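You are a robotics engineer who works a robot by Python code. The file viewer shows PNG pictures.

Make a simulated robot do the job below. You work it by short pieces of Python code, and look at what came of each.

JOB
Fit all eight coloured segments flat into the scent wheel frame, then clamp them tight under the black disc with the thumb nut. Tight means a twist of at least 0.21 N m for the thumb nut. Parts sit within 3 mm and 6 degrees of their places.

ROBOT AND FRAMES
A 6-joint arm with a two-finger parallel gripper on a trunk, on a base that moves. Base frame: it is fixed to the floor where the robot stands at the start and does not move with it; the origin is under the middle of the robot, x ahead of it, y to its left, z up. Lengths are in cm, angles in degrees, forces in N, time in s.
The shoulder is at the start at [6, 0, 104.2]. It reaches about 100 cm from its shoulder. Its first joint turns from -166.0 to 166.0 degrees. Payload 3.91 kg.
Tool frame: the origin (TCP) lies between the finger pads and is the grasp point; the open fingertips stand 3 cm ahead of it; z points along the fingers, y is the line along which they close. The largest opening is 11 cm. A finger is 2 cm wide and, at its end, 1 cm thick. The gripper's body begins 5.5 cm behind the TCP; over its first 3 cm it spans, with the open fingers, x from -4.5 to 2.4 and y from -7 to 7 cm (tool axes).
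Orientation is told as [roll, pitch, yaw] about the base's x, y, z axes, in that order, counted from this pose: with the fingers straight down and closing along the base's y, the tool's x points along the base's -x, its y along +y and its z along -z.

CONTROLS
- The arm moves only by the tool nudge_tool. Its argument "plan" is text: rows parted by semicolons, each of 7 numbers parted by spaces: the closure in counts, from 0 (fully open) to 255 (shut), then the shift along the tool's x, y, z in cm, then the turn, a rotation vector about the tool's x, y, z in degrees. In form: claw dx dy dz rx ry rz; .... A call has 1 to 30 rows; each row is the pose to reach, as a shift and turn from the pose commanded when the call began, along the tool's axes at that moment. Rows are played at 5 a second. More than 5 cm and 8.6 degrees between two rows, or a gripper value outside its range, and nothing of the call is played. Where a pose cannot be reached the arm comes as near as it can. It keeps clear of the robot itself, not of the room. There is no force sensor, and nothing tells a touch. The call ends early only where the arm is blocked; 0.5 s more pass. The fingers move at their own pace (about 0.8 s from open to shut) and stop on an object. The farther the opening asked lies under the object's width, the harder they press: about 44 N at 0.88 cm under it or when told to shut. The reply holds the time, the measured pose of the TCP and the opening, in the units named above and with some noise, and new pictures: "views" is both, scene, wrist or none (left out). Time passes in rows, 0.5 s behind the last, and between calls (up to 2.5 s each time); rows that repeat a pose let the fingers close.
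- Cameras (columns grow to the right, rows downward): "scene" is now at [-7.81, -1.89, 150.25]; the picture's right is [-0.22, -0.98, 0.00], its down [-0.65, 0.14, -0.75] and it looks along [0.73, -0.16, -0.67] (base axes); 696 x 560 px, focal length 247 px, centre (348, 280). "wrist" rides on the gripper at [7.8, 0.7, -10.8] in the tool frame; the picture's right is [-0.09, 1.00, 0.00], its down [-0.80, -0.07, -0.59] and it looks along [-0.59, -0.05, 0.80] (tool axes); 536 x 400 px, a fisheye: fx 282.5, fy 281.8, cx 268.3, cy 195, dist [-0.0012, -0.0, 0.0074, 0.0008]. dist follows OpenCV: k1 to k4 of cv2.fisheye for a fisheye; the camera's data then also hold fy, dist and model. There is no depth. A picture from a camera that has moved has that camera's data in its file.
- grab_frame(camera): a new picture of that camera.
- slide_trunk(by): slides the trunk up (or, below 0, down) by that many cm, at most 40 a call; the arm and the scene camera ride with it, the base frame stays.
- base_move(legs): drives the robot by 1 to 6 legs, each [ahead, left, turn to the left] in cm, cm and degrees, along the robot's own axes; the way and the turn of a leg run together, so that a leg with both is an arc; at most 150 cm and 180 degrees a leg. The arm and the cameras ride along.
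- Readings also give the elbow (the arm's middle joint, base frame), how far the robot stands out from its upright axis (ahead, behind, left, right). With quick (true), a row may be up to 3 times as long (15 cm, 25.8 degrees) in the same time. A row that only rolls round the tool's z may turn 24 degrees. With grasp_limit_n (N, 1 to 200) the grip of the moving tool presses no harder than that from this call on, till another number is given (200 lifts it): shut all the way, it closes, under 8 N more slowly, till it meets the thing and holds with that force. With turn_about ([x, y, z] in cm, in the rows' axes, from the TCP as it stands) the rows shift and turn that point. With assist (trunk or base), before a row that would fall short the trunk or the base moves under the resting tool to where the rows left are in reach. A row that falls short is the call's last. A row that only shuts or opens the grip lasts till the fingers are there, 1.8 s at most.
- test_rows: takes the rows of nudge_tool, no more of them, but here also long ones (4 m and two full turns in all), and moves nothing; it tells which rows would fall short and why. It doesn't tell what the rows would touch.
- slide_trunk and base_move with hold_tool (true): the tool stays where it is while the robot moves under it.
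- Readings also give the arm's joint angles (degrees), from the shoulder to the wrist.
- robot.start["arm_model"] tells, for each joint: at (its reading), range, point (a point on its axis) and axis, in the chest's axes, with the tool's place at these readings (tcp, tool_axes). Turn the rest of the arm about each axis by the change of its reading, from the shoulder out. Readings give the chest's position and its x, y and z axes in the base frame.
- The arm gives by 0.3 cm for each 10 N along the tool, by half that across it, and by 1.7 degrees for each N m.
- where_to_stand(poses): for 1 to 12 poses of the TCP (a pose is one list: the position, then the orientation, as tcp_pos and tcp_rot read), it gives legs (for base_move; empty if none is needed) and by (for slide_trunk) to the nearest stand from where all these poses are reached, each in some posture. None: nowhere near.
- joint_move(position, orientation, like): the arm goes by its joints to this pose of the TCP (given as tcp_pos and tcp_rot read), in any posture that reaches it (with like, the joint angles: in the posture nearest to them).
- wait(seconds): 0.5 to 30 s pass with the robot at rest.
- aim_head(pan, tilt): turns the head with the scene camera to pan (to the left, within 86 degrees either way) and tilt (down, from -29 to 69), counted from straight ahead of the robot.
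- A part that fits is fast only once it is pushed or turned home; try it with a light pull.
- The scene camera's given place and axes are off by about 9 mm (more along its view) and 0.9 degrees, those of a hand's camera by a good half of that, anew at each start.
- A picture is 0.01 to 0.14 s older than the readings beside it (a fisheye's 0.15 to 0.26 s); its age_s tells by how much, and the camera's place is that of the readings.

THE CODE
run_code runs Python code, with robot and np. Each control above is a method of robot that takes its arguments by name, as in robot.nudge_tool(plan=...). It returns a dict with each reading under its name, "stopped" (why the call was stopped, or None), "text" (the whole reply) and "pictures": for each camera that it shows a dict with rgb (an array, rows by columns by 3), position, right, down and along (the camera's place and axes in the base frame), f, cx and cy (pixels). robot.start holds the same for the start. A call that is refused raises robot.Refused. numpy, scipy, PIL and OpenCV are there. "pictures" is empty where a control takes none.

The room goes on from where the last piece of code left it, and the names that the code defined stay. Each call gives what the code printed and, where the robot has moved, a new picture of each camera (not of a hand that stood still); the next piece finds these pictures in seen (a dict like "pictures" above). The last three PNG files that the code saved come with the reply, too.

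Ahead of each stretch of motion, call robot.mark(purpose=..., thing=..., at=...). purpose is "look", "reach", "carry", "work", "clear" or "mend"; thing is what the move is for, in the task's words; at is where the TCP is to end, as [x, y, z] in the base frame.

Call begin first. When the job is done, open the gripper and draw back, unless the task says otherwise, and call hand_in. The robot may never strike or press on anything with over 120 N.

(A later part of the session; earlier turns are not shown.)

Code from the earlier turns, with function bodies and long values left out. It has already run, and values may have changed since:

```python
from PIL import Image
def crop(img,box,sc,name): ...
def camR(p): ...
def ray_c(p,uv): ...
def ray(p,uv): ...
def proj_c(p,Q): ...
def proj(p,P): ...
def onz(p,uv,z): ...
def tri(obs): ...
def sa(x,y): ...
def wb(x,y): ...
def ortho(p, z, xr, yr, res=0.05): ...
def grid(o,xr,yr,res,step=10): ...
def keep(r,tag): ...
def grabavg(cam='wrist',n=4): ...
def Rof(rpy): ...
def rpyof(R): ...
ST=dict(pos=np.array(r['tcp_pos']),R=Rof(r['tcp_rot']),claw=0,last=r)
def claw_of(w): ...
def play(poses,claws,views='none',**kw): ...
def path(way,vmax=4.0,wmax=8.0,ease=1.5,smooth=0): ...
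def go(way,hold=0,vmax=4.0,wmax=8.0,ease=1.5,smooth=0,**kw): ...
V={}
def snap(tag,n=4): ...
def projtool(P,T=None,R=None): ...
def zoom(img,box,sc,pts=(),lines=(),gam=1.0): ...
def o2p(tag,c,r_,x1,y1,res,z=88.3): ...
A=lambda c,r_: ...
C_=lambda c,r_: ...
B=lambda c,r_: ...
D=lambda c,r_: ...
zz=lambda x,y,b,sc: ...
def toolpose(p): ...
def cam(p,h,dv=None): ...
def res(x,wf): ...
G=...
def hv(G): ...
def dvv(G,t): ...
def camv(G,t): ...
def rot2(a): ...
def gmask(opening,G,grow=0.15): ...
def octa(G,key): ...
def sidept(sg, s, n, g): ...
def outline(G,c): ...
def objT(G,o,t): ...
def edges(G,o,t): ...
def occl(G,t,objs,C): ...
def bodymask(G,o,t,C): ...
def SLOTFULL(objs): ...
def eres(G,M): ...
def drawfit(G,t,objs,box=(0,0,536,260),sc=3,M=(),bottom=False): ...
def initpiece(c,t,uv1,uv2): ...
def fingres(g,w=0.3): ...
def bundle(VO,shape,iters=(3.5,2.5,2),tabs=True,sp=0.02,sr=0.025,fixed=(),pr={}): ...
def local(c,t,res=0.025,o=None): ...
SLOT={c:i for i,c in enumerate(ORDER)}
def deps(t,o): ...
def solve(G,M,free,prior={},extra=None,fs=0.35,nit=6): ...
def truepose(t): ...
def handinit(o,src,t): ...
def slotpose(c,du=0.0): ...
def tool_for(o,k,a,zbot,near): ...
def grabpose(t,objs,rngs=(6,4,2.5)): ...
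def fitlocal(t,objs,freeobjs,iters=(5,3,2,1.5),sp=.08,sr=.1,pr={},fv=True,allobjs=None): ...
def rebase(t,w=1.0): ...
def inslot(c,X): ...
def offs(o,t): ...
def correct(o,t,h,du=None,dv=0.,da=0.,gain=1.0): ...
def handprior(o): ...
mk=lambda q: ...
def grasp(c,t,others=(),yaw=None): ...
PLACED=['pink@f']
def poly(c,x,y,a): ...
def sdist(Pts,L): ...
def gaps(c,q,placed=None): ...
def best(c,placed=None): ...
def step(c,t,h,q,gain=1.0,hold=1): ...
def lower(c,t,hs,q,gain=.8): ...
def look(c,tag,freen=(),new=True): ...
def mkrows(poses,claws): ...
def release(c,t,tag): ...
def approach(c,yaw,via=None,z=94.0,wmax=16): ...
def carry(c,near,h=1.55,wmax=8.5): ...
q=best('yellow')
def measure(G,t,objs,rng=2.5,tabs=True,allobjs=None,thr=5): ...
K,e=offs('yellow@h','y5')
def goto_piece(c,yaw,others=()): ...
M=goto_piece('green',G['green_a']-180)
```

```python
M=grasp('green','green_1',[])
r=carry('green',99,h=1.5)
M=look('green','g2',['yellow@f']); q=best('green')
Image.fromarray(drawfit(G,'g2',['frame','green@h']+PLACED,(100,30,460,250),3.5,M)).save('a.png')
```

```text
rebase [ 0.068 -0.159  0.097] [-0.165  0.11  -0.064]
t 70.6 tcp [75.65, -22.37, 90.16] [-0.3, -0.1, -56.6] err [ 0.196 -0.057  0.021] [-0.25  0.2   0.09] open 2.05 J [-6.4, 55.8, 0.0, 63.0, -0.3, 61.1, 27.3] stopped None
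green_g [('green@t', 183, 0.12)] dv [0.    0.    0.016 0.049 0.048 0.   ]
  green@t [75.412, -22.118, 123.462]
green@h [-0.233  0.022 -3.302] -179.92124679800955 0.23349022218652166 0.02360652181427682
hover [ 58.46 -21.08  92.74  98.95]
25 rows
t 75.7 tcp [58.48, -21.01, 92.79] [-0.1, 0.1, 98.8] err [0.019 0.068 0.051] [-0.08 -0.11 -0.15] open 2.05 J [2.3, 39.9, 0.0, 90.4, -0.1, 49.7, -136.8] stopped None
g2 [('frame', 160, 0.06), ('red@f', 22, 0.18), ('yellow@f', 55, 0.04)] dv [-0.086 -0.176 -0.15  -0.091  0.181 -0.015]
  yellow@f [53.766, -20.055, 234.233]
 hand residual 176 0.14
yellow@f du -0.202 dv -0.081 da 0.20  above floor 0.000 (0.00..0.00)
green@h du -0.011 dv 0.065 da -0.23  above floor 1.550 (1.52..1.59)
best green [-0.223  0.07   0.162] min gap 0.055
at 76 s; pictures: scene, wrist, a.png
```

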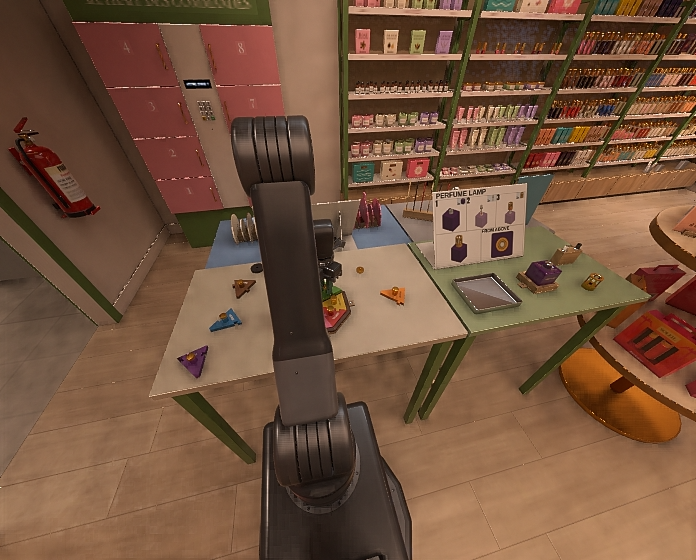

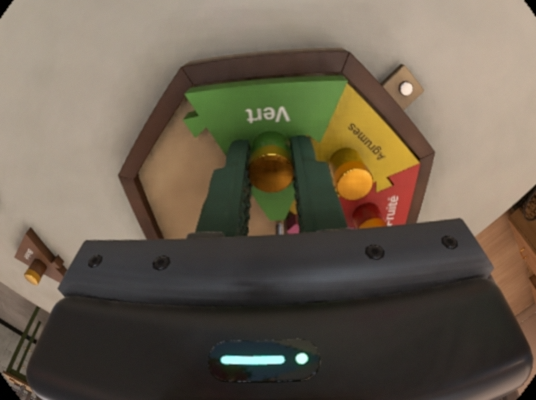

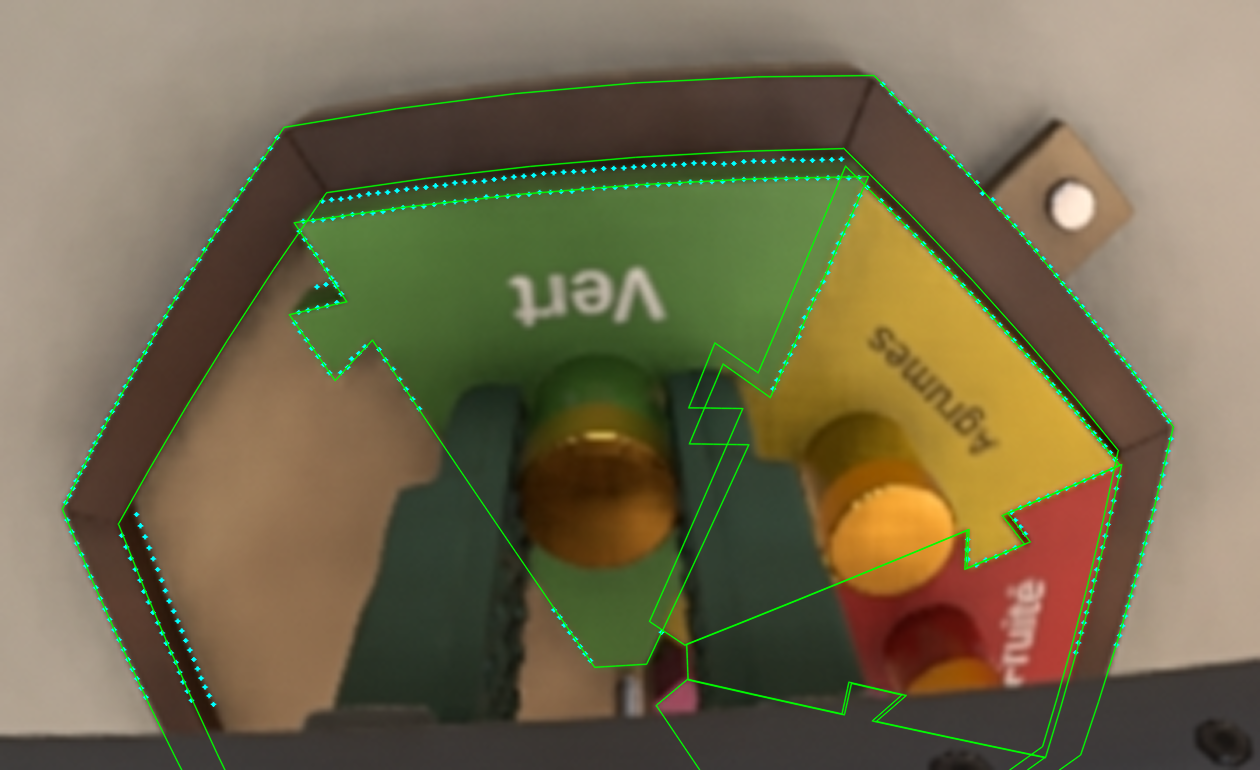

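```python
def err(c,t,q):
    K,e=offs(c+'@h',t); uv=inslot(c,K)[0]; return np.hypot(uv[0]-G['uk']-q[0],uv[1]-q[1]),K[2]-G['zfl']
step('green','g2',1.3,q,.95)
M=look('green','g3'); d,h=err('green','g3',q); print(d,h)
if d<.13:
    lower('green','g3',[1.25,1.03,.85],q,gain=.9)
    M=look('green','g4',['yellow@f'])
    Image.fromarray(drawfit(G,'g4',['frame','green@h']+PLACED,(160,40,440,240),4,M)).save('a.png')
```

```text
green@h du -0.011 dv 0.065 da -0.23  above floor 1.550 (1.52..1.59)
t 76.2 tcp [58.46, -21.04, 92.44] [0.1, 0.0, 99.4] err [ 0.027 -0.161 -0.049] [-0.02  0.1   0.08] open 2.05 J [2.2, 40.1, 0.0, 90.6, -0.1, 49.3, -137.2] stopped None
g3 [('frame', 161, 0.07), ('red@f', 22, 0.21), ('yellow@f', 55, 0.05)] dv [ 0.095 -0.28   0.026 -0.1    0.086 -0.536]
 hand residual 177 0.12
green@h du -0.093 dv 0.123 da -0.17  above floor 1.361 (1.33..1.40)
green@h du -0.093 dv 0.123 da -0.17  above floor 1.361 (1.33..1.40)
0.14126802571893068 1.3608322819891896
at 76 s; pictures: scene, wrist
```

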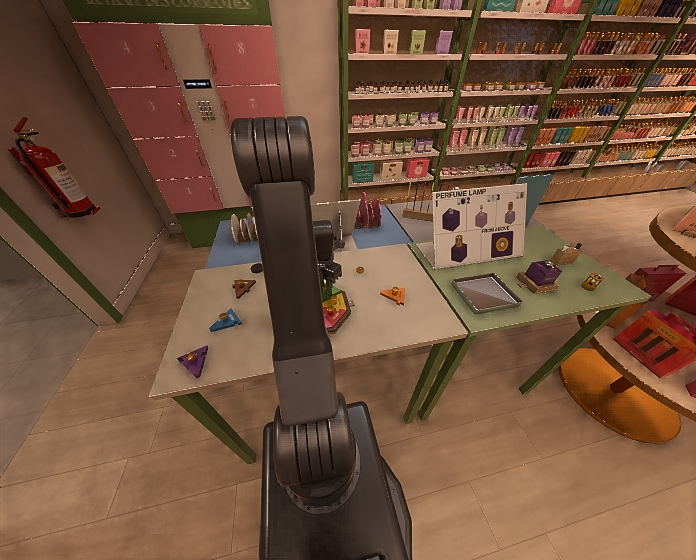

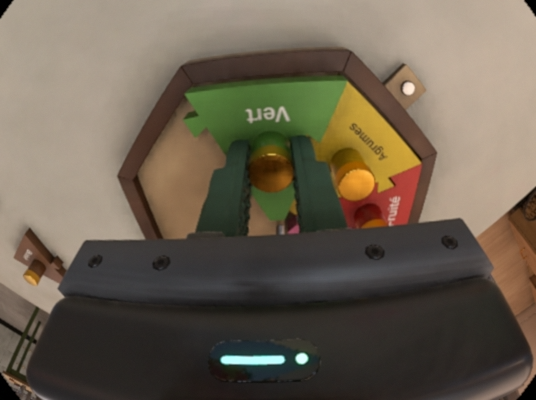

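```python
def settle():
    r=robot.wait(seconds=0.5); ST['last']=r; print('t',r['clock'],r['tcp_pos'],r['tcp_rot'],r['opening']); return r
settle(); M=look('green','g3b'); d,h=err('green','g3b',q); print(d,h,V['g3']['age_s'],V['g3b']['age_s'])
```

```text
t 76.7 [58.47, -21.05, 92.46] [0.1, 0.0, 99.4] 2.05
g3b [('frame', 161, 0.06), ('red@f', 21, 0.14), ('yellow@f', 56, 0.05)] dv [ 0.045 -0.206 -0.092 -0.073  0.108 -0.072]
 hand residual 177 0.12
green@h du -0.175 dv 0.085 da 0.26  above floor 1.252 (1.22..1.29)
green@h du -0.175 dv 0.085 da 0.26  above floor 1.252 (1.22..1.29)
0.05070346268491108 1.2517312596817476 0.17 0.178
at 77 s; pictures: scene, wrist
```

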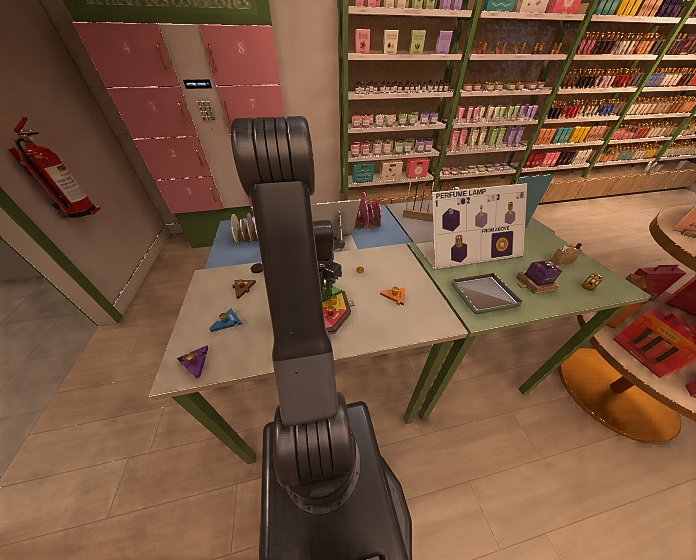

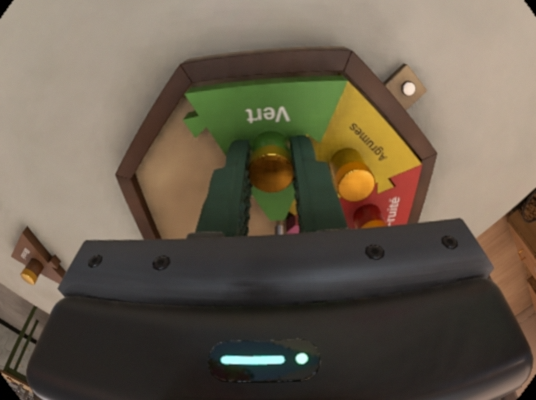

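```python
def insert(c,t,q,qend,nb):
    lower(c,t,[1.08,.85],q,gain=.8); settle()
    t2=c+'_in'; M=look(c,t2,nb); d,h=err(c,t2,q)
    Image.fromarray(drawfit(G,t2,['frame',c+'@h']+PLACED,(160,40,440,240),4,M)).save('a.png')
    if h>1.0: print('NOT ENGAGED'); return False
    lower(c,t2,[.8,.55,.25,0.0],qend,gain=1.0); settle()
    t3=c+'_dn'; M=look(c,t3,nb); d,h=err(c,t3,q)
    Image.fromarray(drawfit(G,t3,['frame',c+'@h']+PLACED,(160,40,440,240),4,M)).save('a.png')
    return h<.15
ok=insert('green','g3b',q,(-.11,-.02,0),['yellow@f']); print(ok)
```

```text
green@h du -0.175 dv 0.085 da 0.26  above floor 1.252 (1.22..1.29)
t 77.4 tcp [58.51, -20.77, 92.22] [0.1, 0.0, 99.4] err [0.095 0.073 0.132] [-0.02  0.1   0.16] open 2.05 J [2.2, 40.5, 0.0, 90.7, -0.1, 48.8, -137.2] stopped None
t 77.9 [58.51, -20.77, 92.2] [0.1, 0.0, 99.4] 2.05
green_in [('frame', 159, 0.06), ('red@f', 20, 0.15), ('yellow@f', 56, 0.04)] dv [-0.129 -0.247 -0.048 -0.08   0.1   -0.12 ]
  yellow@f [53.762, -20.051, 234.284]
 hand residual 120 0.12
yellow@f du -0.203 dv -0.087 da 0.25  above floor 0.000 (0.00..0.00)
green@h du -0.182 dv 0.094 da 0.27  above floor 0.901 (0.87..0.94)
green@h du -0.182 dv 0.094 da 0.27  above floor 0.901 (0.87..0.94)
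green@h du -0.182 dv 0.094 da 0.27  above floor 0.901 (0.87..0.94)
t 79.0 tcp [58.4, -21.2, 91.29] [0.1, 0.1, 98.8] err [ 0.086 -0.268  0.103] [-0.11  0.08 -0.17] open 2.05 J [2.4, 41.4, 0.0, 90.9, -0.1, 47.7, -136.9] stopped None
t 79.5 [58.39, -21.19, 91.29] [0.1, 0.1, 98.8] 2.05
green_dn [('frame', 147, 0.07), ('red@f', 27, 0.59), ('yellow@f', 61, 0.04)] dv [ 0.118 -0.242 -0.2   -0.05   0.045  0.022]
  yellow@f [53.726, -20.184, 233.783]
 hand residual 122 0.13
yellow@f du -0.074 dv -0.037 da -0.25  above floor 0.000 (0.00..0.00)
green@h du -0.053 dv -0.081 da -0.19  above floor -0.004 (-0.04..0.03)
green@h du -0.053 dv -0.081 da -0.19  above floor -0.004 (-0.04..0.03)
True
at 80 s; pictures: scene, wrist, a.png
```

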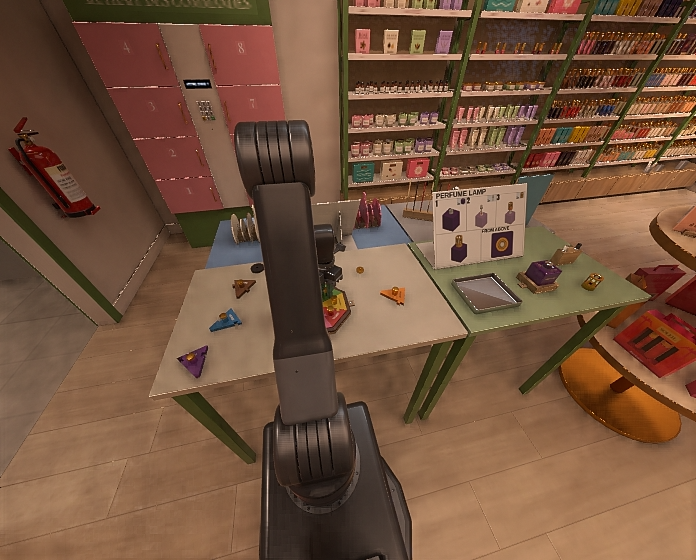

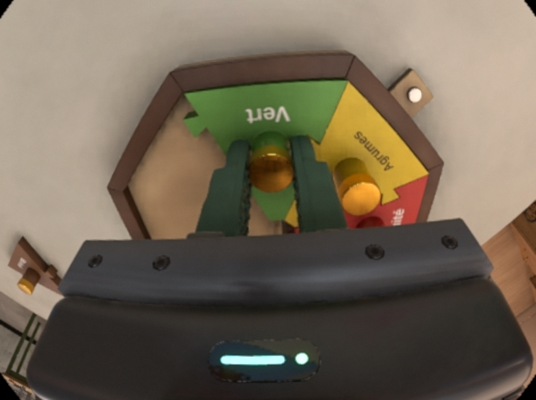

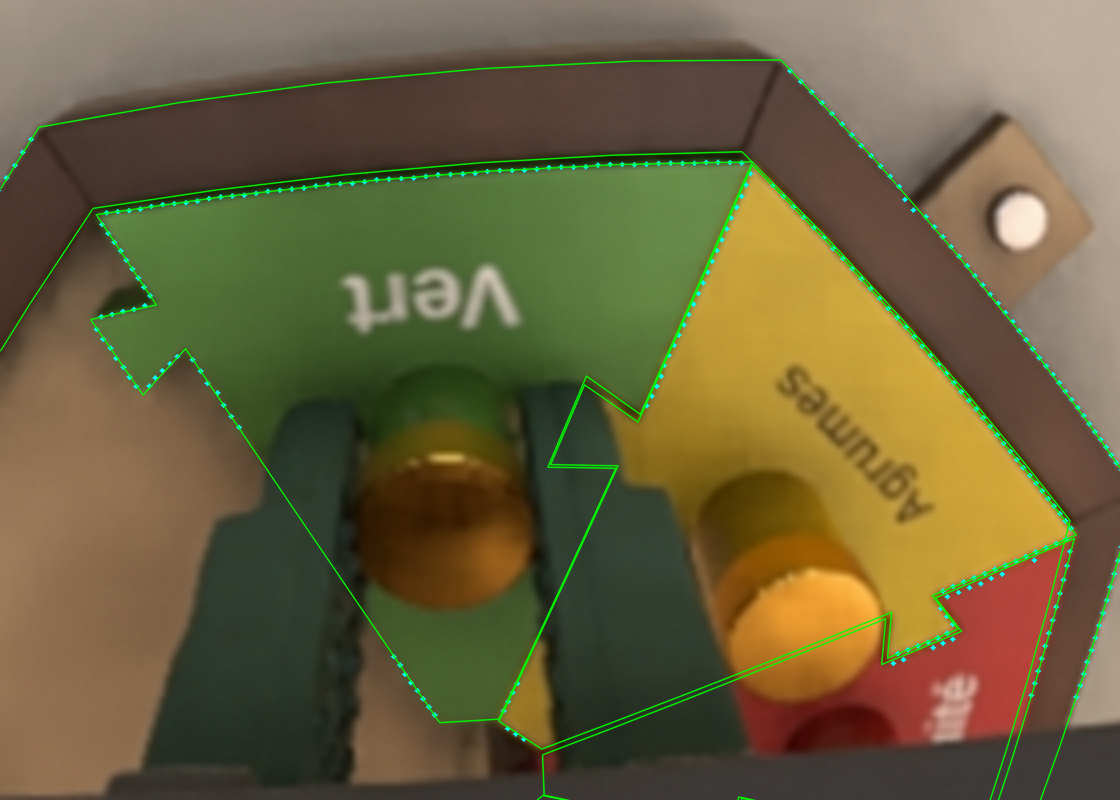

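```python
CO=claw_of(3.5)
def release(c,t,tag):
    K,e=offs(c+'@h',t); x,y,z=ST['pos']; yw=ST['yaw']
    robot.mark(purpose='clear',thing=c+' segment',at=[round(x,2),round(y,2),round(z+4.8,2)])
    r=play([mk((x,y,z+d,yw)) for d in(0,1,3,4.5,4.8,4.8)],[CO]*6)
    snap(tag); o=c+'@f'
    G[o+'_x'],G[o+'_y'],G[o+'_a']=K[0],K[1],G['fa']+45*SLOT[c]+e
    PLACED.append(o)
    pr={n+k:(G[n+k],sd/.3) for n in PLACED for k,sd in(('_x',.05),('_y',.05),('_a',.5))}
    M=fitlocal(tag,['frame']+PLACED,PLACED,sp=.12,sr=.12,pr=pr,iters=(3,2,1.5))
    for n in PLACED: offs(n,tag)
    Image.fromarray(drawfit(G,tag,['frame']+PLACED,(100,20,460,250),3.5,M)).save('a.png')
    return M
M=release('green','green_dn','g6')
M=goto_piece('blue',G['blue_a']+180-16)
```

```text
green@h du -0.053 dv -0.081 da -0.19  above floor -0.004 (-0.04..0.03)
t 81.3 tcp [58.51, -21.03, 96.0] [0.2, 0.0, 98.8] err [ 0.196 -0.098  0.013] [-0.03  0.2  -0.17] open 3.56 J [2.2, 36.7, 0.0, 89.1, -0.1, 54.3, -136.8] stopped None
g6 [('frame', 153, 0.07), ('pink@f', 14, 0.1), ('red@f', 40, 0.14), ('yellow@f', 102, 0.08), ('green@f', 135, 0.13)] dv [ 0.049 -0.188 -0.203  0.176  0.192 -0.063]
  pink@f [52.363, -11.305, 144.364]
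  red@f [51.194, -15.906, 189.138]
  yellow@f [53.72, -20.184, 233.698]
  green@f [58.391, -21.362, 278.683]
pink@f du -0.064 dv -0.040 da 0.33  above floor 0.000 (0.00..0.00)
red@f du -0.077 dv -0.162 da 0.11  above floor 0.000 (0.00..0.00)
yellow@f du -0.071 dv -0.043 da -0.33  above floor 0.000 (0.00..0.00)
green@f du -0.064 dv -0.091 da -0.35  above floor 0.000 (0.00..0.00)
t 84.6 tcp [75.69, 8.39, 94.04] [0.0, 0.0, 67.6] err [ 0.218 -0.023  0.04 ] [ 0.    0.   -0.11] open 3.56 J [-37.0, 41.1, 0.0, 85.0, -0.1, 53.8, -66.3] stopped None
blue_1 [('blue', 83, 0.08)] dv [-0.    -0.    -0.051 -0.025 -0.009 -0.   ]
  blue [75.462, 8.486, -96.239]
at 85 s; pictures: scene, wrist, a.png, b.png
```

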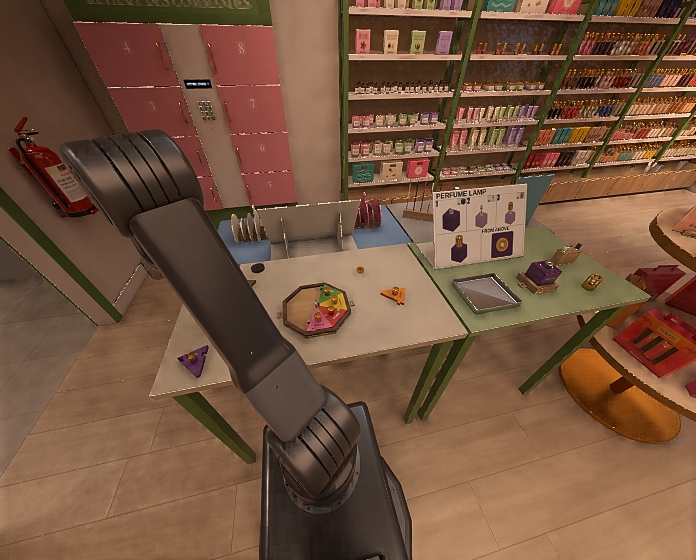

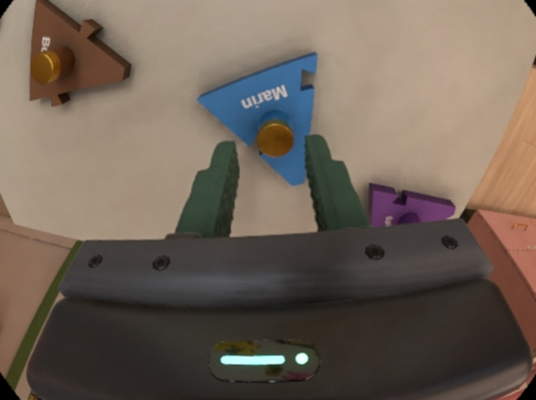

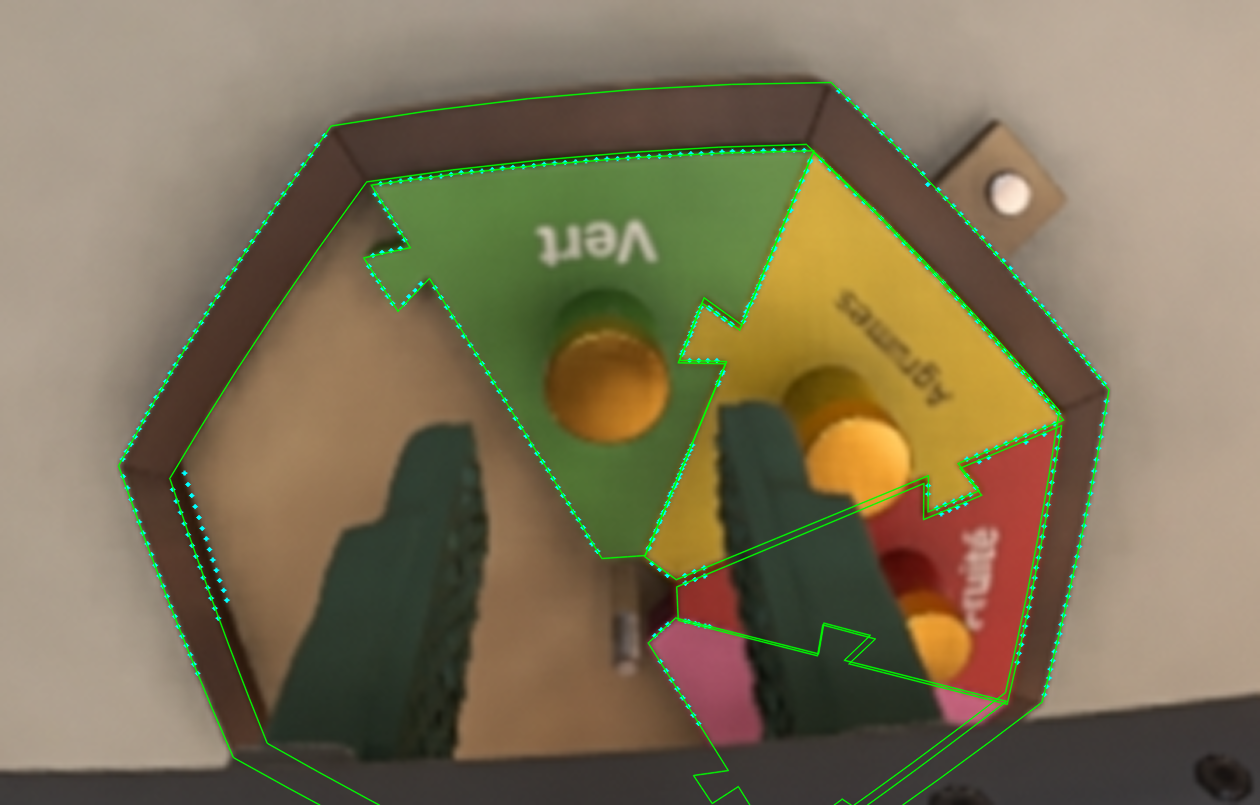

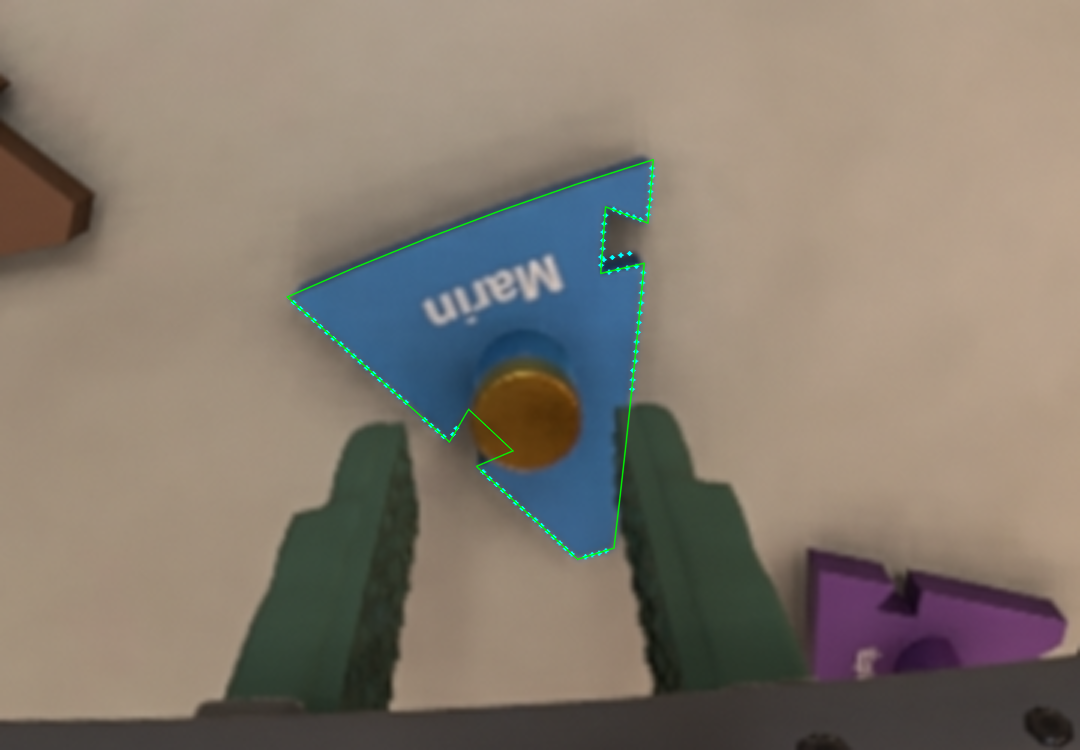

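```python
def carry(c,near,q,h=1.5,wmax=8.5):
    a=G['fa']+45*SLOT[c]; k=np.array([G['fx'],G['fy']])+rot2(a)@np.array([G['uk']+q[0],q[1]])
    tg=tool_for(c+'@h',k,a+q[2],G['zfl']+h,near); print('hover',np.round(tg,2))
    robot.mark(purpose='carry',thing=c+' segment',at=[round(float(v),2) for v in(tg[0],tg[1],tg[2]-h)])
    x,y,z=ST['pos']; yw=ST['yaw']; d=np.array(tg[:2])-[x,y]; d/=np.linalg.norm(d); dy=tg[3]-yw; e=np.sign(dy)*min(abs(dy)*.1,12)
    way=[(x,y,z+1.2,yw),(x+.7*d[0],y+.7*d[1],z+4.4,yw+.7*e),(x+3.5*d[0],y+3.5*d[1],96.0,yw+2*e),(tg[0]-1.*d[0],tg[1]-1.*d[1],96.0,tg[3]-.1*e),(tg[0],tg[1],94.9,tg[3]),tg]
    P,C,y=path(way,3.2,wmax,2.5,1)
    r=play(P,C); ST['yaw']=y; settle(); return r
M=grasp('blue','blue_1',[]); Image.fromarray(drawfit(G,'blue_g',['blue@h'],(160,40,400,240),3,M)).save('b.png')
q=best('blue')
r=carry('blue',128,q)
M=look('blue','b2',['green@f']); q=best('blue')
Image.fromarray(drawfit(G,'b2',['frame','blue@h']+PLACED,(100,30,460,250),3.5,M)).save('a.png')
```

```text
rebase [ 0.289  0.083 -0.011] [-0.178  0.012 -0.06 ]
t 86.5 tcp [75.24, 8.25, 90.22] [0.0, 0.1, 67.6] err [-0.222 -0.236  0.081] [-0.09  0.04 -0.11] open 2.03 J [-37.0, 44.5, 0.0, 86.9, -0.2, 48.6, -66.4] stopped None
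blue_g [('blue@t', 169, 0.06)] dv [-0.     0.    -0.016  0.043  0.042 -0.   ]
  blue@t [75.428, 8.695, -96.252]
blue@h [ 0.249  0.018 -3.338] -163.80241065506374 -0.10049612902535394 -0.23321782693543508
best blue [-0.101 -0.048 -0.254] min gap 0.047
hover [ 62.74 -19.01  92.78 127.58]
t 90.6 tcp [62.59, -19.02, 92.92] [-0.1, 0.0, 127.4] err [-0.145 -0.013  0.144] [ 0.06 -0.08 -0.18] open 2.03 J [-2.2, 41.2, 0.0, 87.4, -0.1, 51.2, -161.0] stopped None
t 91.1 [62.59, -19.03, 92.93] [-0.1, 0.0, 127.4] 2.03
b2 [('frame', 111, 0.15), ('red@f', 2, 0.7), ('yellow@f', 36, 0.28), ('green@f', 57, 0.11)] dv [-0.047 -0.023  0.369  0.088  0.078  0.084]
  green@f [57.985, -21.046, 278.779]
 hand residual 170 0.12
green@f du -0.440 dv -0.442 da -0.25  above floor 0.000 (0.00..0.00)
blue@h du -0.397 dv -0.112 da -0.38  above floor 1.952 (1.93..1.98)
best blue [-0.592 -0.018 -0.574] min gap 0.054
at 91 s; pictures: scene, wrist, b.png, a.png
```

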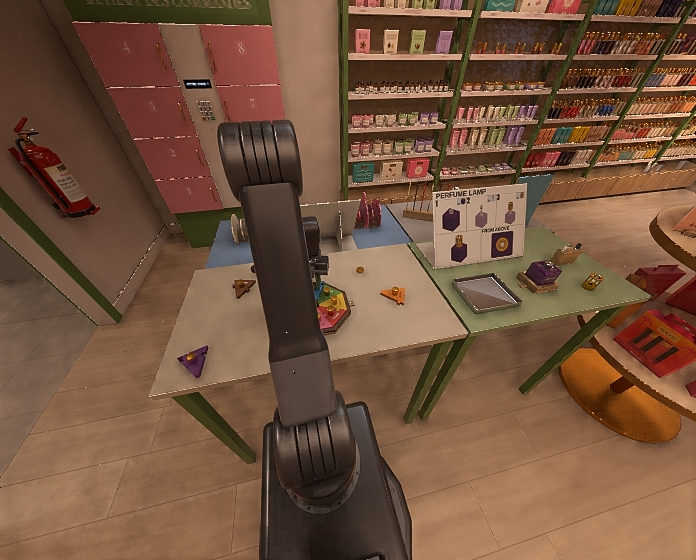

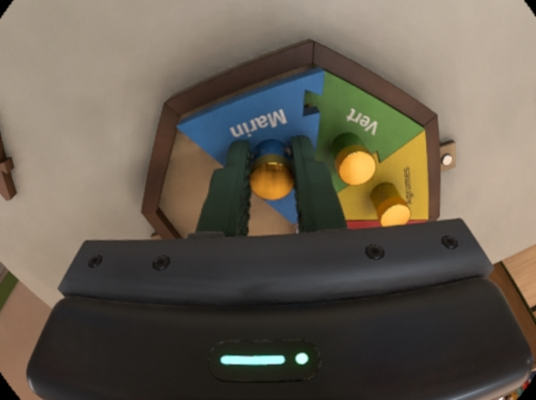

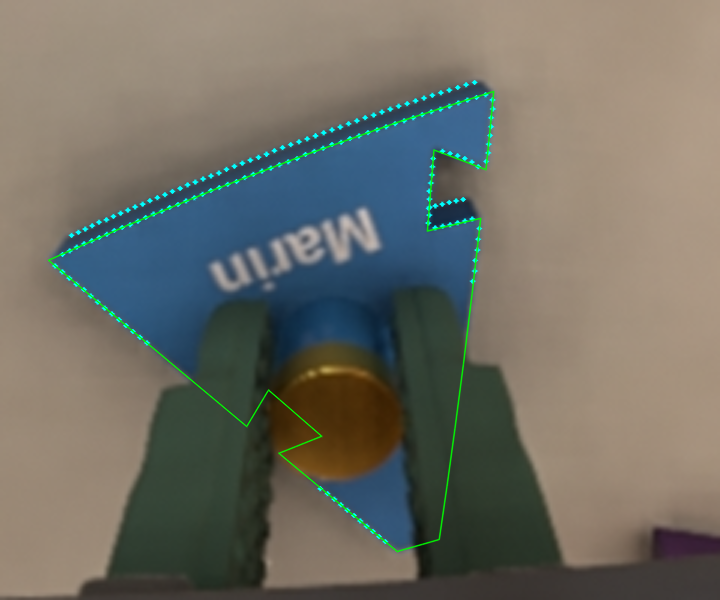

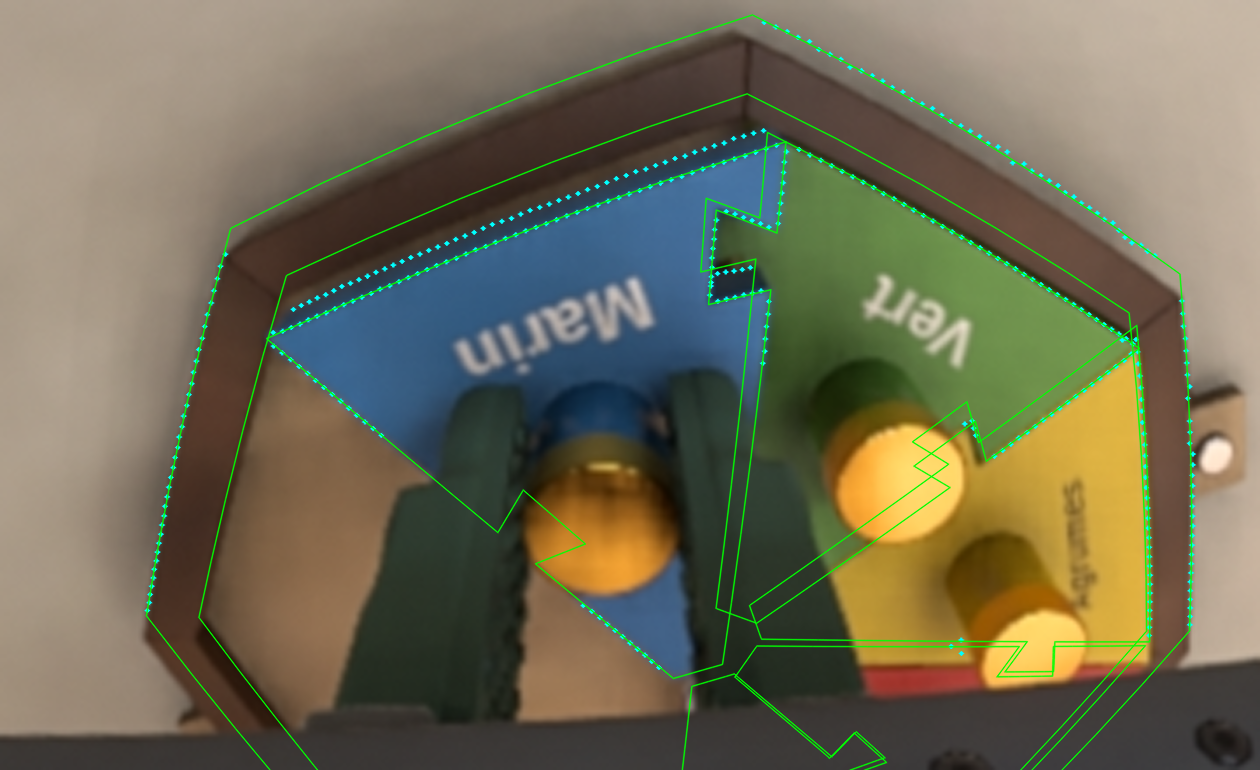

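```python
G['green@f_x'],G['green@f_y'],G['green@f_a']=58.391,-21.362,278.683
def coarse(t,objs,allobjs):
    for i in range(6): G['%s_d%d'%(t,i)]=0.
    free=['%s_d%d'%(t,i) for i in range(3)]; prior={k:(0,.5) for k in free}; prior[free[2]]=(0,.15)
    for rg in(11,8,5):
        M=measure(G,t,objs,rg,allobjs=allobjs,thr=11); solve(G,M,free,prior,fs=rg/3)
def look(c,tag,freen=(),new=True):
    if new: snap(tag)
    o=c+'@h'; al=['frame']+PLACED+[o]
    coarse(tag,['frame']+PLACED,al)
    pr={n+k:(G[n+k],sd/.3) for n in freen for k,sd in(('_x',.04),('_y',.04),('_a',.4))}
    M=fitlocal(tag,['frame']+PLACED,list(freen),sp=.12,sr=.12,allobjs=al,pr=pr,iters=(3,2,1.5))
    Mh=measure(G,tag,[o],2.5,allobjs=al); e=eres(G,Mh)
    print(' hand residual',len(e[0]),np.median(np.abs(e[0])).round(2)) if e else print(' NO HAND EDGES')
    for n in freen: offs(n,tag)
    offs(o,tag); return M+Mh
M=look('blue','b2',['green@f'],new=False); q=best('blue')
Image.fromarray(drawfit(G,'b2',['frame','blue@h']+PLACED,(100,30,460,250),3.5,M)).save('a.png')
for t in('p9','r5','y5','y6','green_in','green_dn','g6','b2'):
    P,R=truepose(t); print(t,round(rpyof(R)[2]),dvv(G,t),'true-cmd',P-V[t]['cmd'][0])
```

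```text
b2 [('frame', 86, 0.09), ('yellow@f', 48, 0.05), ('green@f', 58, 0.03)] dv [ 0.084 -0.361  0.019  0.012 -0.002  0.002]
  green@f [58.372, -21.376, 278.861]
 hand residual 170 0.12
green@f du -0.054 dv -0.112 da -0.17  above floor 0.000 (0.00..0.00)
blue@h du -0.084 dv -0.310 da -0.46  above floor 1.601 (1.59..1.61)
best blue [-0.115 -0.062 -0.193] min gap 0.049
p9 -37 [ 0.011 -0.032 -0.002  0.05   0.066 -0.089] true-cmd [-0.003  0.058 -0.155]
r5 9 [-0.073  0.011 -0.018  0.008  0.02  -0.066] true-cmd [-0.063 -0.211  0.056]
y5 53 [-0.028 -0.196 -0.026  0.087  0.199 -0.009] true-cmd [ 0.159 -0.128  0.306]
y6 53 [-0.04  -0.153  0.032  0.039  0.019 -0.047] true-cmd [ 0.195 -0.203  0.091]
green_in 99 [-0.129 -0.247 -0.048 -0.08   0.1   -0.12 ] true-cmd [ 0.145 -0.125  0.052]
green_dn 99 [ 0.118 -0.242 -0.2   -0.05   0.045  0.022] true-cmd [ 0.095 -0.202  0.048]
g6 99 [ 0.049 -0.188 -0.203  0.176  0.192 -0.063] true-cmd [ 0.272 -0.128 -0.051]
b2 127 [ 0.084 -0.361  0.019  0.012 -0.002  0.002] true-cmd [-0.138 -0.219  0.101]
at 91 s; pictures: a.png
```

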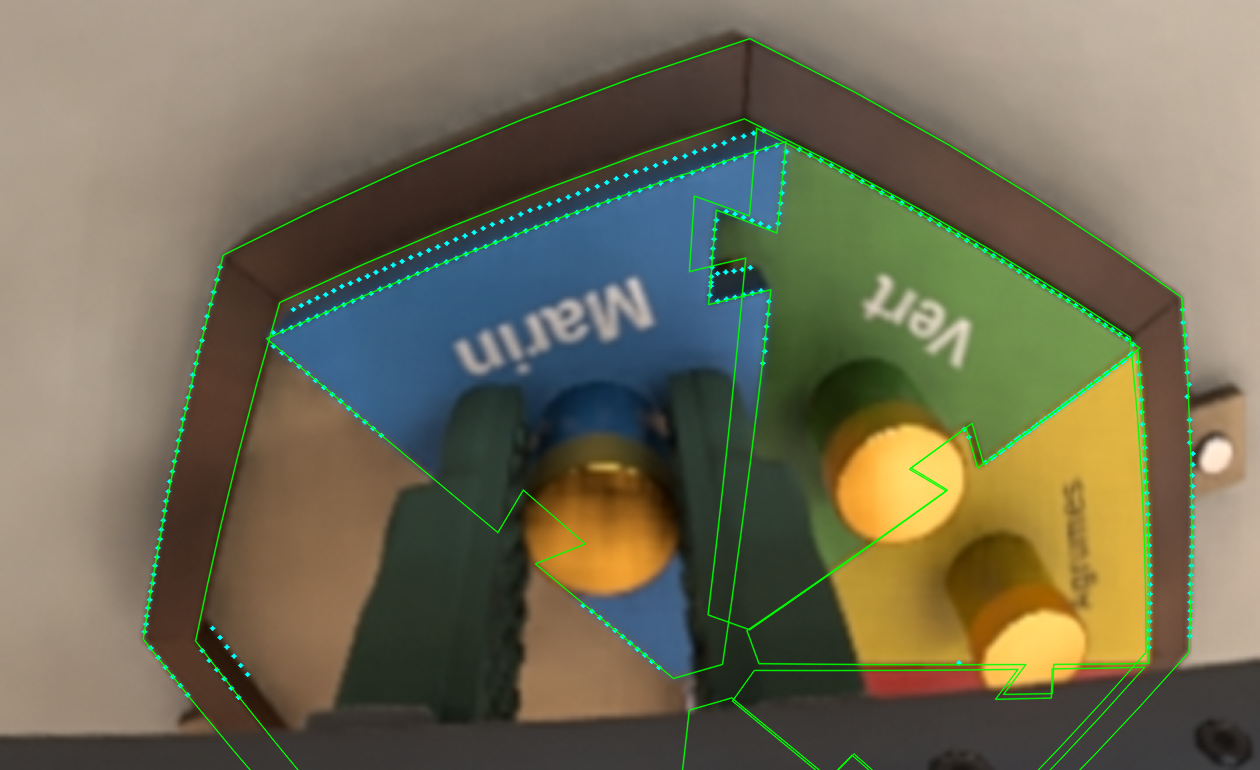

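```python
def align_insert(c,t,q,qend,nb):
    step(c,t,1.3,q,1.0,hold=0); settle()
    t2=c+'_al'; M=look(c,t2); d,h=err(c,t2,q); print('left',d,h)
    if d>.13:
        Image.fromarray(drawfit(G,t2,['frame',c+'@h']+PLACED,(160,40,440,240),4,M)).save('a.png'); return False
    return insert(c,t2,q,qend,nb)
ok=align_insert('blue','b2',q,(-.10,-.06,-.1),['green@f']); print(ok)
```

```text
blue@h du -0.084 dv -0.310 da -0.46  above floor 1.601 (1.59..1.61)
t 91.7 tcp [62.62, -18.86, 92.5] [0.0, 0.1, 127.9] err [-0.235 -0.072  0.026] [-0.08 -0.06  0.05] open 2.03 J [-2.6, 41.6, 0.0, 87.6, -0.1, 50.7, -161.1] stopped None
t 92.2 [62.61, -18.87, 92.5] [0.0, 0.1, 127.9] 2.03
blue_al [('frame', 136, 0.12), ('yellow@f', 46, 0.07), ('green@f', 63, 0.12)] dv [-0.009 -0.232 -0.004  0.008  0.122  0.024]
 hand residual 112 0.1
blue@h du -0.151 dv -0.003 da 0.05  above floor 1.204 (1.18..1.23)
blue@h du -0.151 dv -0.003 da 0.05  above floor 1.204 (1.18..1.23)
left 0.06939208547676781 1.2039566602116167
blue@h du -0.151 dv -0.003 da 0.05  above floor 1.204 (1.18..1.23)
t 93.0 tcp [62.65, -19.06, 92.12] [0.0, 0.2, 127.9] err [-0.201 -0.216 -0.   ] [-0.16 -0.12  0.25] open 2.03 J [-2.5, 42.0, 0.0, 87.6, -0.1, 50.3, -161.2] stopped None
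t 93.5 [62.63, -19.06, 92.1] [0.0, 0.1, 127.9] 2.03
blue_in [('frame', 82, 0.08), ('yellow@f', 45, 0.06), ('green@f', 64, 0.03)] dv [-0.01  -0.267 -0.134  0.026 -0.014  0.021]
  green@f [58.371, -21.393, 278.806]
 hand residual 112 0.08
green@f du -0.037 dv -0.116 da -0.23  above floor 0.000 (0.00..0.00)
blue@h du -0.056 dv -0.079 da 0.04  above floor 0.854 (0.84..0.86)
blue@h du -0.056 dv -0.079 da 0.04  above floor 0.854 (0.84..0.86)
blue@h du -0.056 dv -0.079 da 0.04  above floor 0.854 (0.84..0.86)
t 94.7 tcp [62.75, -18.91, 91.29] [0.0, -0.2, 127.4] err [-0.076 -0.107  0.024] [ 0.16  0.12 -0.11] open 2.03 J [-2.5, 42.9, 0.0, 87.7, 0.0, 49.5, -160.8] stopped None
t 95.2 [62.76, -18.91, 91.29] [0.1, -0.2, 127.5] 2.03
blue_dn [('frame', 75, 0.1), ('yellow@f', 43, 0.06), ('green@f', 67, 0.04)] dv [ 0.029 -0.148 -0.15   0.046 -0.04  -0.018]
  green@f [58.373, -21.391, 278.797]
 hand residual 112 0.06
green@f du -0.038 dv -0.113 da -0.24  above floor 0.000 (0.00..0.00)
blue@h du -0.051 dv -0.014 da -0.33  above floor 0.067 (0.04..0.10)
blue@h du -0.051 dv -0.014 da -0.33  above floor 0.067 (0.04..0.10)
True
at 95 s; pictures: scene, wrist, a.png
```

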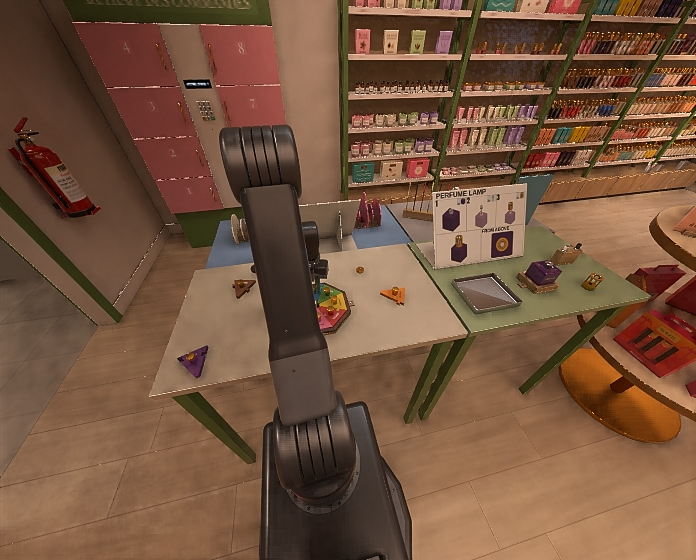

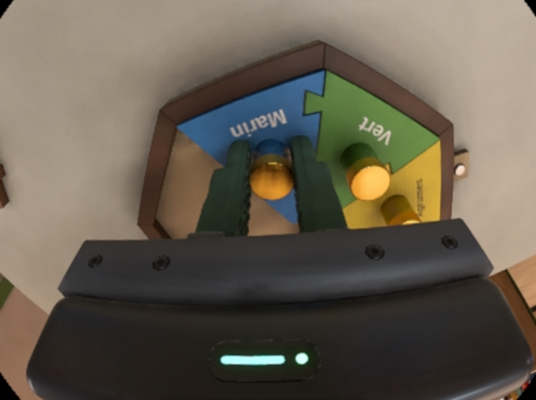

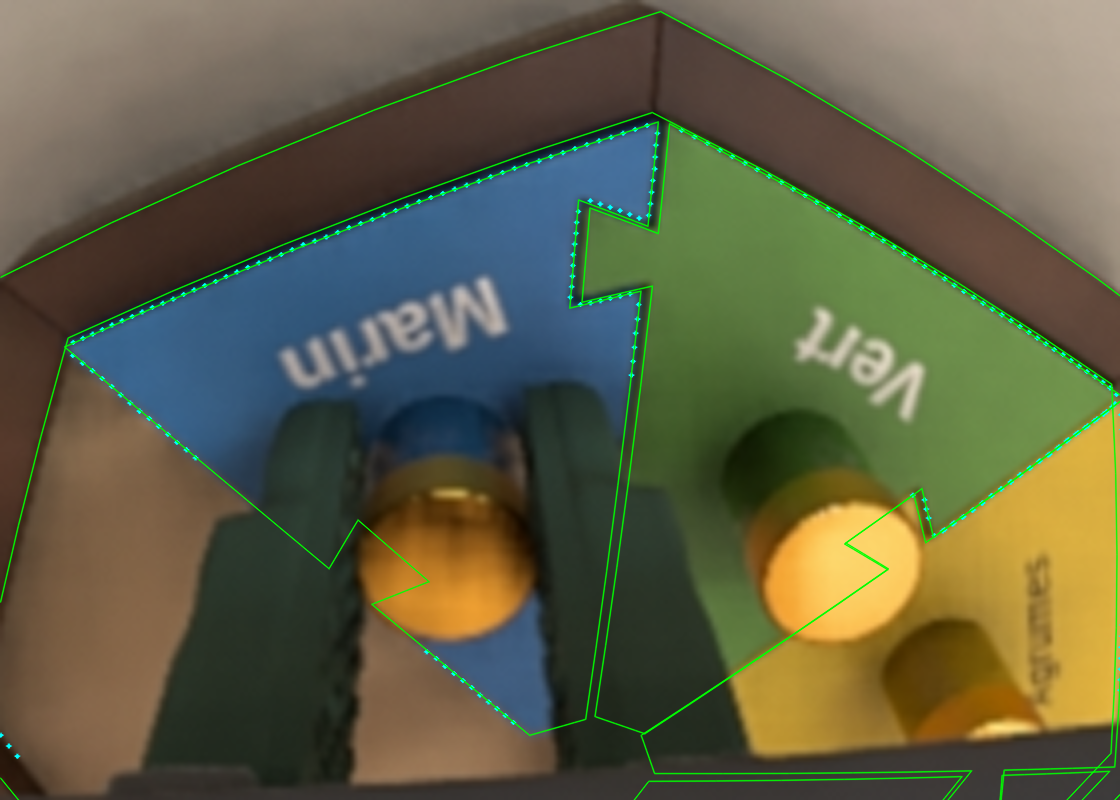

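```python
def release(c,t,tag):
    K,e=offs(c+'@h',t); x,y,z=ST['pos']; yw=ST['yaw']
    robot.mark(purpose='clear',thing=c+' segment',at=[round(x,2),round(y,2),round(z+4.8,2)])
    r=play([mk((x,y,z+d,yw)) for d in(0,1,3,4.5,4.8,4.8)],[CO]*6)
    snap(tag); o=c+'@f'
    G[o+'_x'],G[o+'_y'],G[o+'_a']=K[0],K[1],G['fa']+45*SLOT[c]+e
    PLACED.append(o); coarse(tag,['frame']+PLACED,None)
    pr={n+k:(G[n+k],sd/.3) for n in PLACED for k,sd in(('_x',.05),('_y',.05),('_a',.5))}
    M=fitlocal(tag,['frame']+PLACED,PLACED,sp=.12,sr=.12,pr=pr,iters=(3,2,1.5))
    for n in PLACED: offs(n,tag)
    Image.fromarray(drawfit(G,tag,['frame']+PLACED,(100,20,460,250),3.5,M)).save('a.png')
    return M
M=release('blue','blue_dn','b6')
M=goto_piece('brown',70)
```

```text
blue@h du -0.051 dv -0.014 da -0.33  above floor 0.067 (0.04..0.10)
t 97.0 tcp [62.67, -19.01, 96.05] [0.0, 0.3, 127.6] err [-0.156 -0.207 -0.016] [-0.24 -0.18  0.09] open 3.53 J [-2.5, 38.2, 0.0, 86.3, -0.2, 55.1, -160.7] stopped None
b6 [('frame', 119, 0.07), ('red@f', 14, 0.06), ('yellow@f', 53, 0.09), ('green@f', 56, 0.03), ('blue@f', 108, 0.08)] dv [ 0.067 -0.162 -0.003 -0.055 -0.1   -0.002]
  pink@f [52.363, -11.305, 144.364]
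  red@f [51.173, -15.839, 188.921]
  yellow@f [53.692, -20.171, 233.712]
  green@f [58.34, -21.365, 278.805]
  blue@f [62.637, -18.803, 323.866]
pink@f du -0.064 dv -0.040 da 0.33  above floor 0.000 (0.00..0.00)
red@f du -0.068 dv -0.231 da -0.11  above floor 0.000 (0.00..0.00)
yellow@f du -0.065 dv -0.073 da -0.32  above floor 0.000 (0.00..0.00)
green@f du -0.069 dv -0.142 da -0.23  above floor 0.000 (0.00..0.00)
blue@f du -0.057 dv 0.006 da -0.17  above floor 0.000 (0.00..0.00)
t 100.4 tcp [85.92, -3.76, 93.93] [0.0, 0.0, 70.0] err [-0.017 -0.015 -0.07 ] [0. 0. 0.] open 3.53 J [-25.6, 54.4, 0.0, 58.8, 0.1, 66.7, -80.3] stopped None
brown_1 [('brown', 55, 0.12)] dv [ 0.     0.     0.064 -0.014  0.025  0.   ]
  brown [85.847, -3.47, -48.752]
at 100 s; pictures: scene, wrist, a.png, b.png
```

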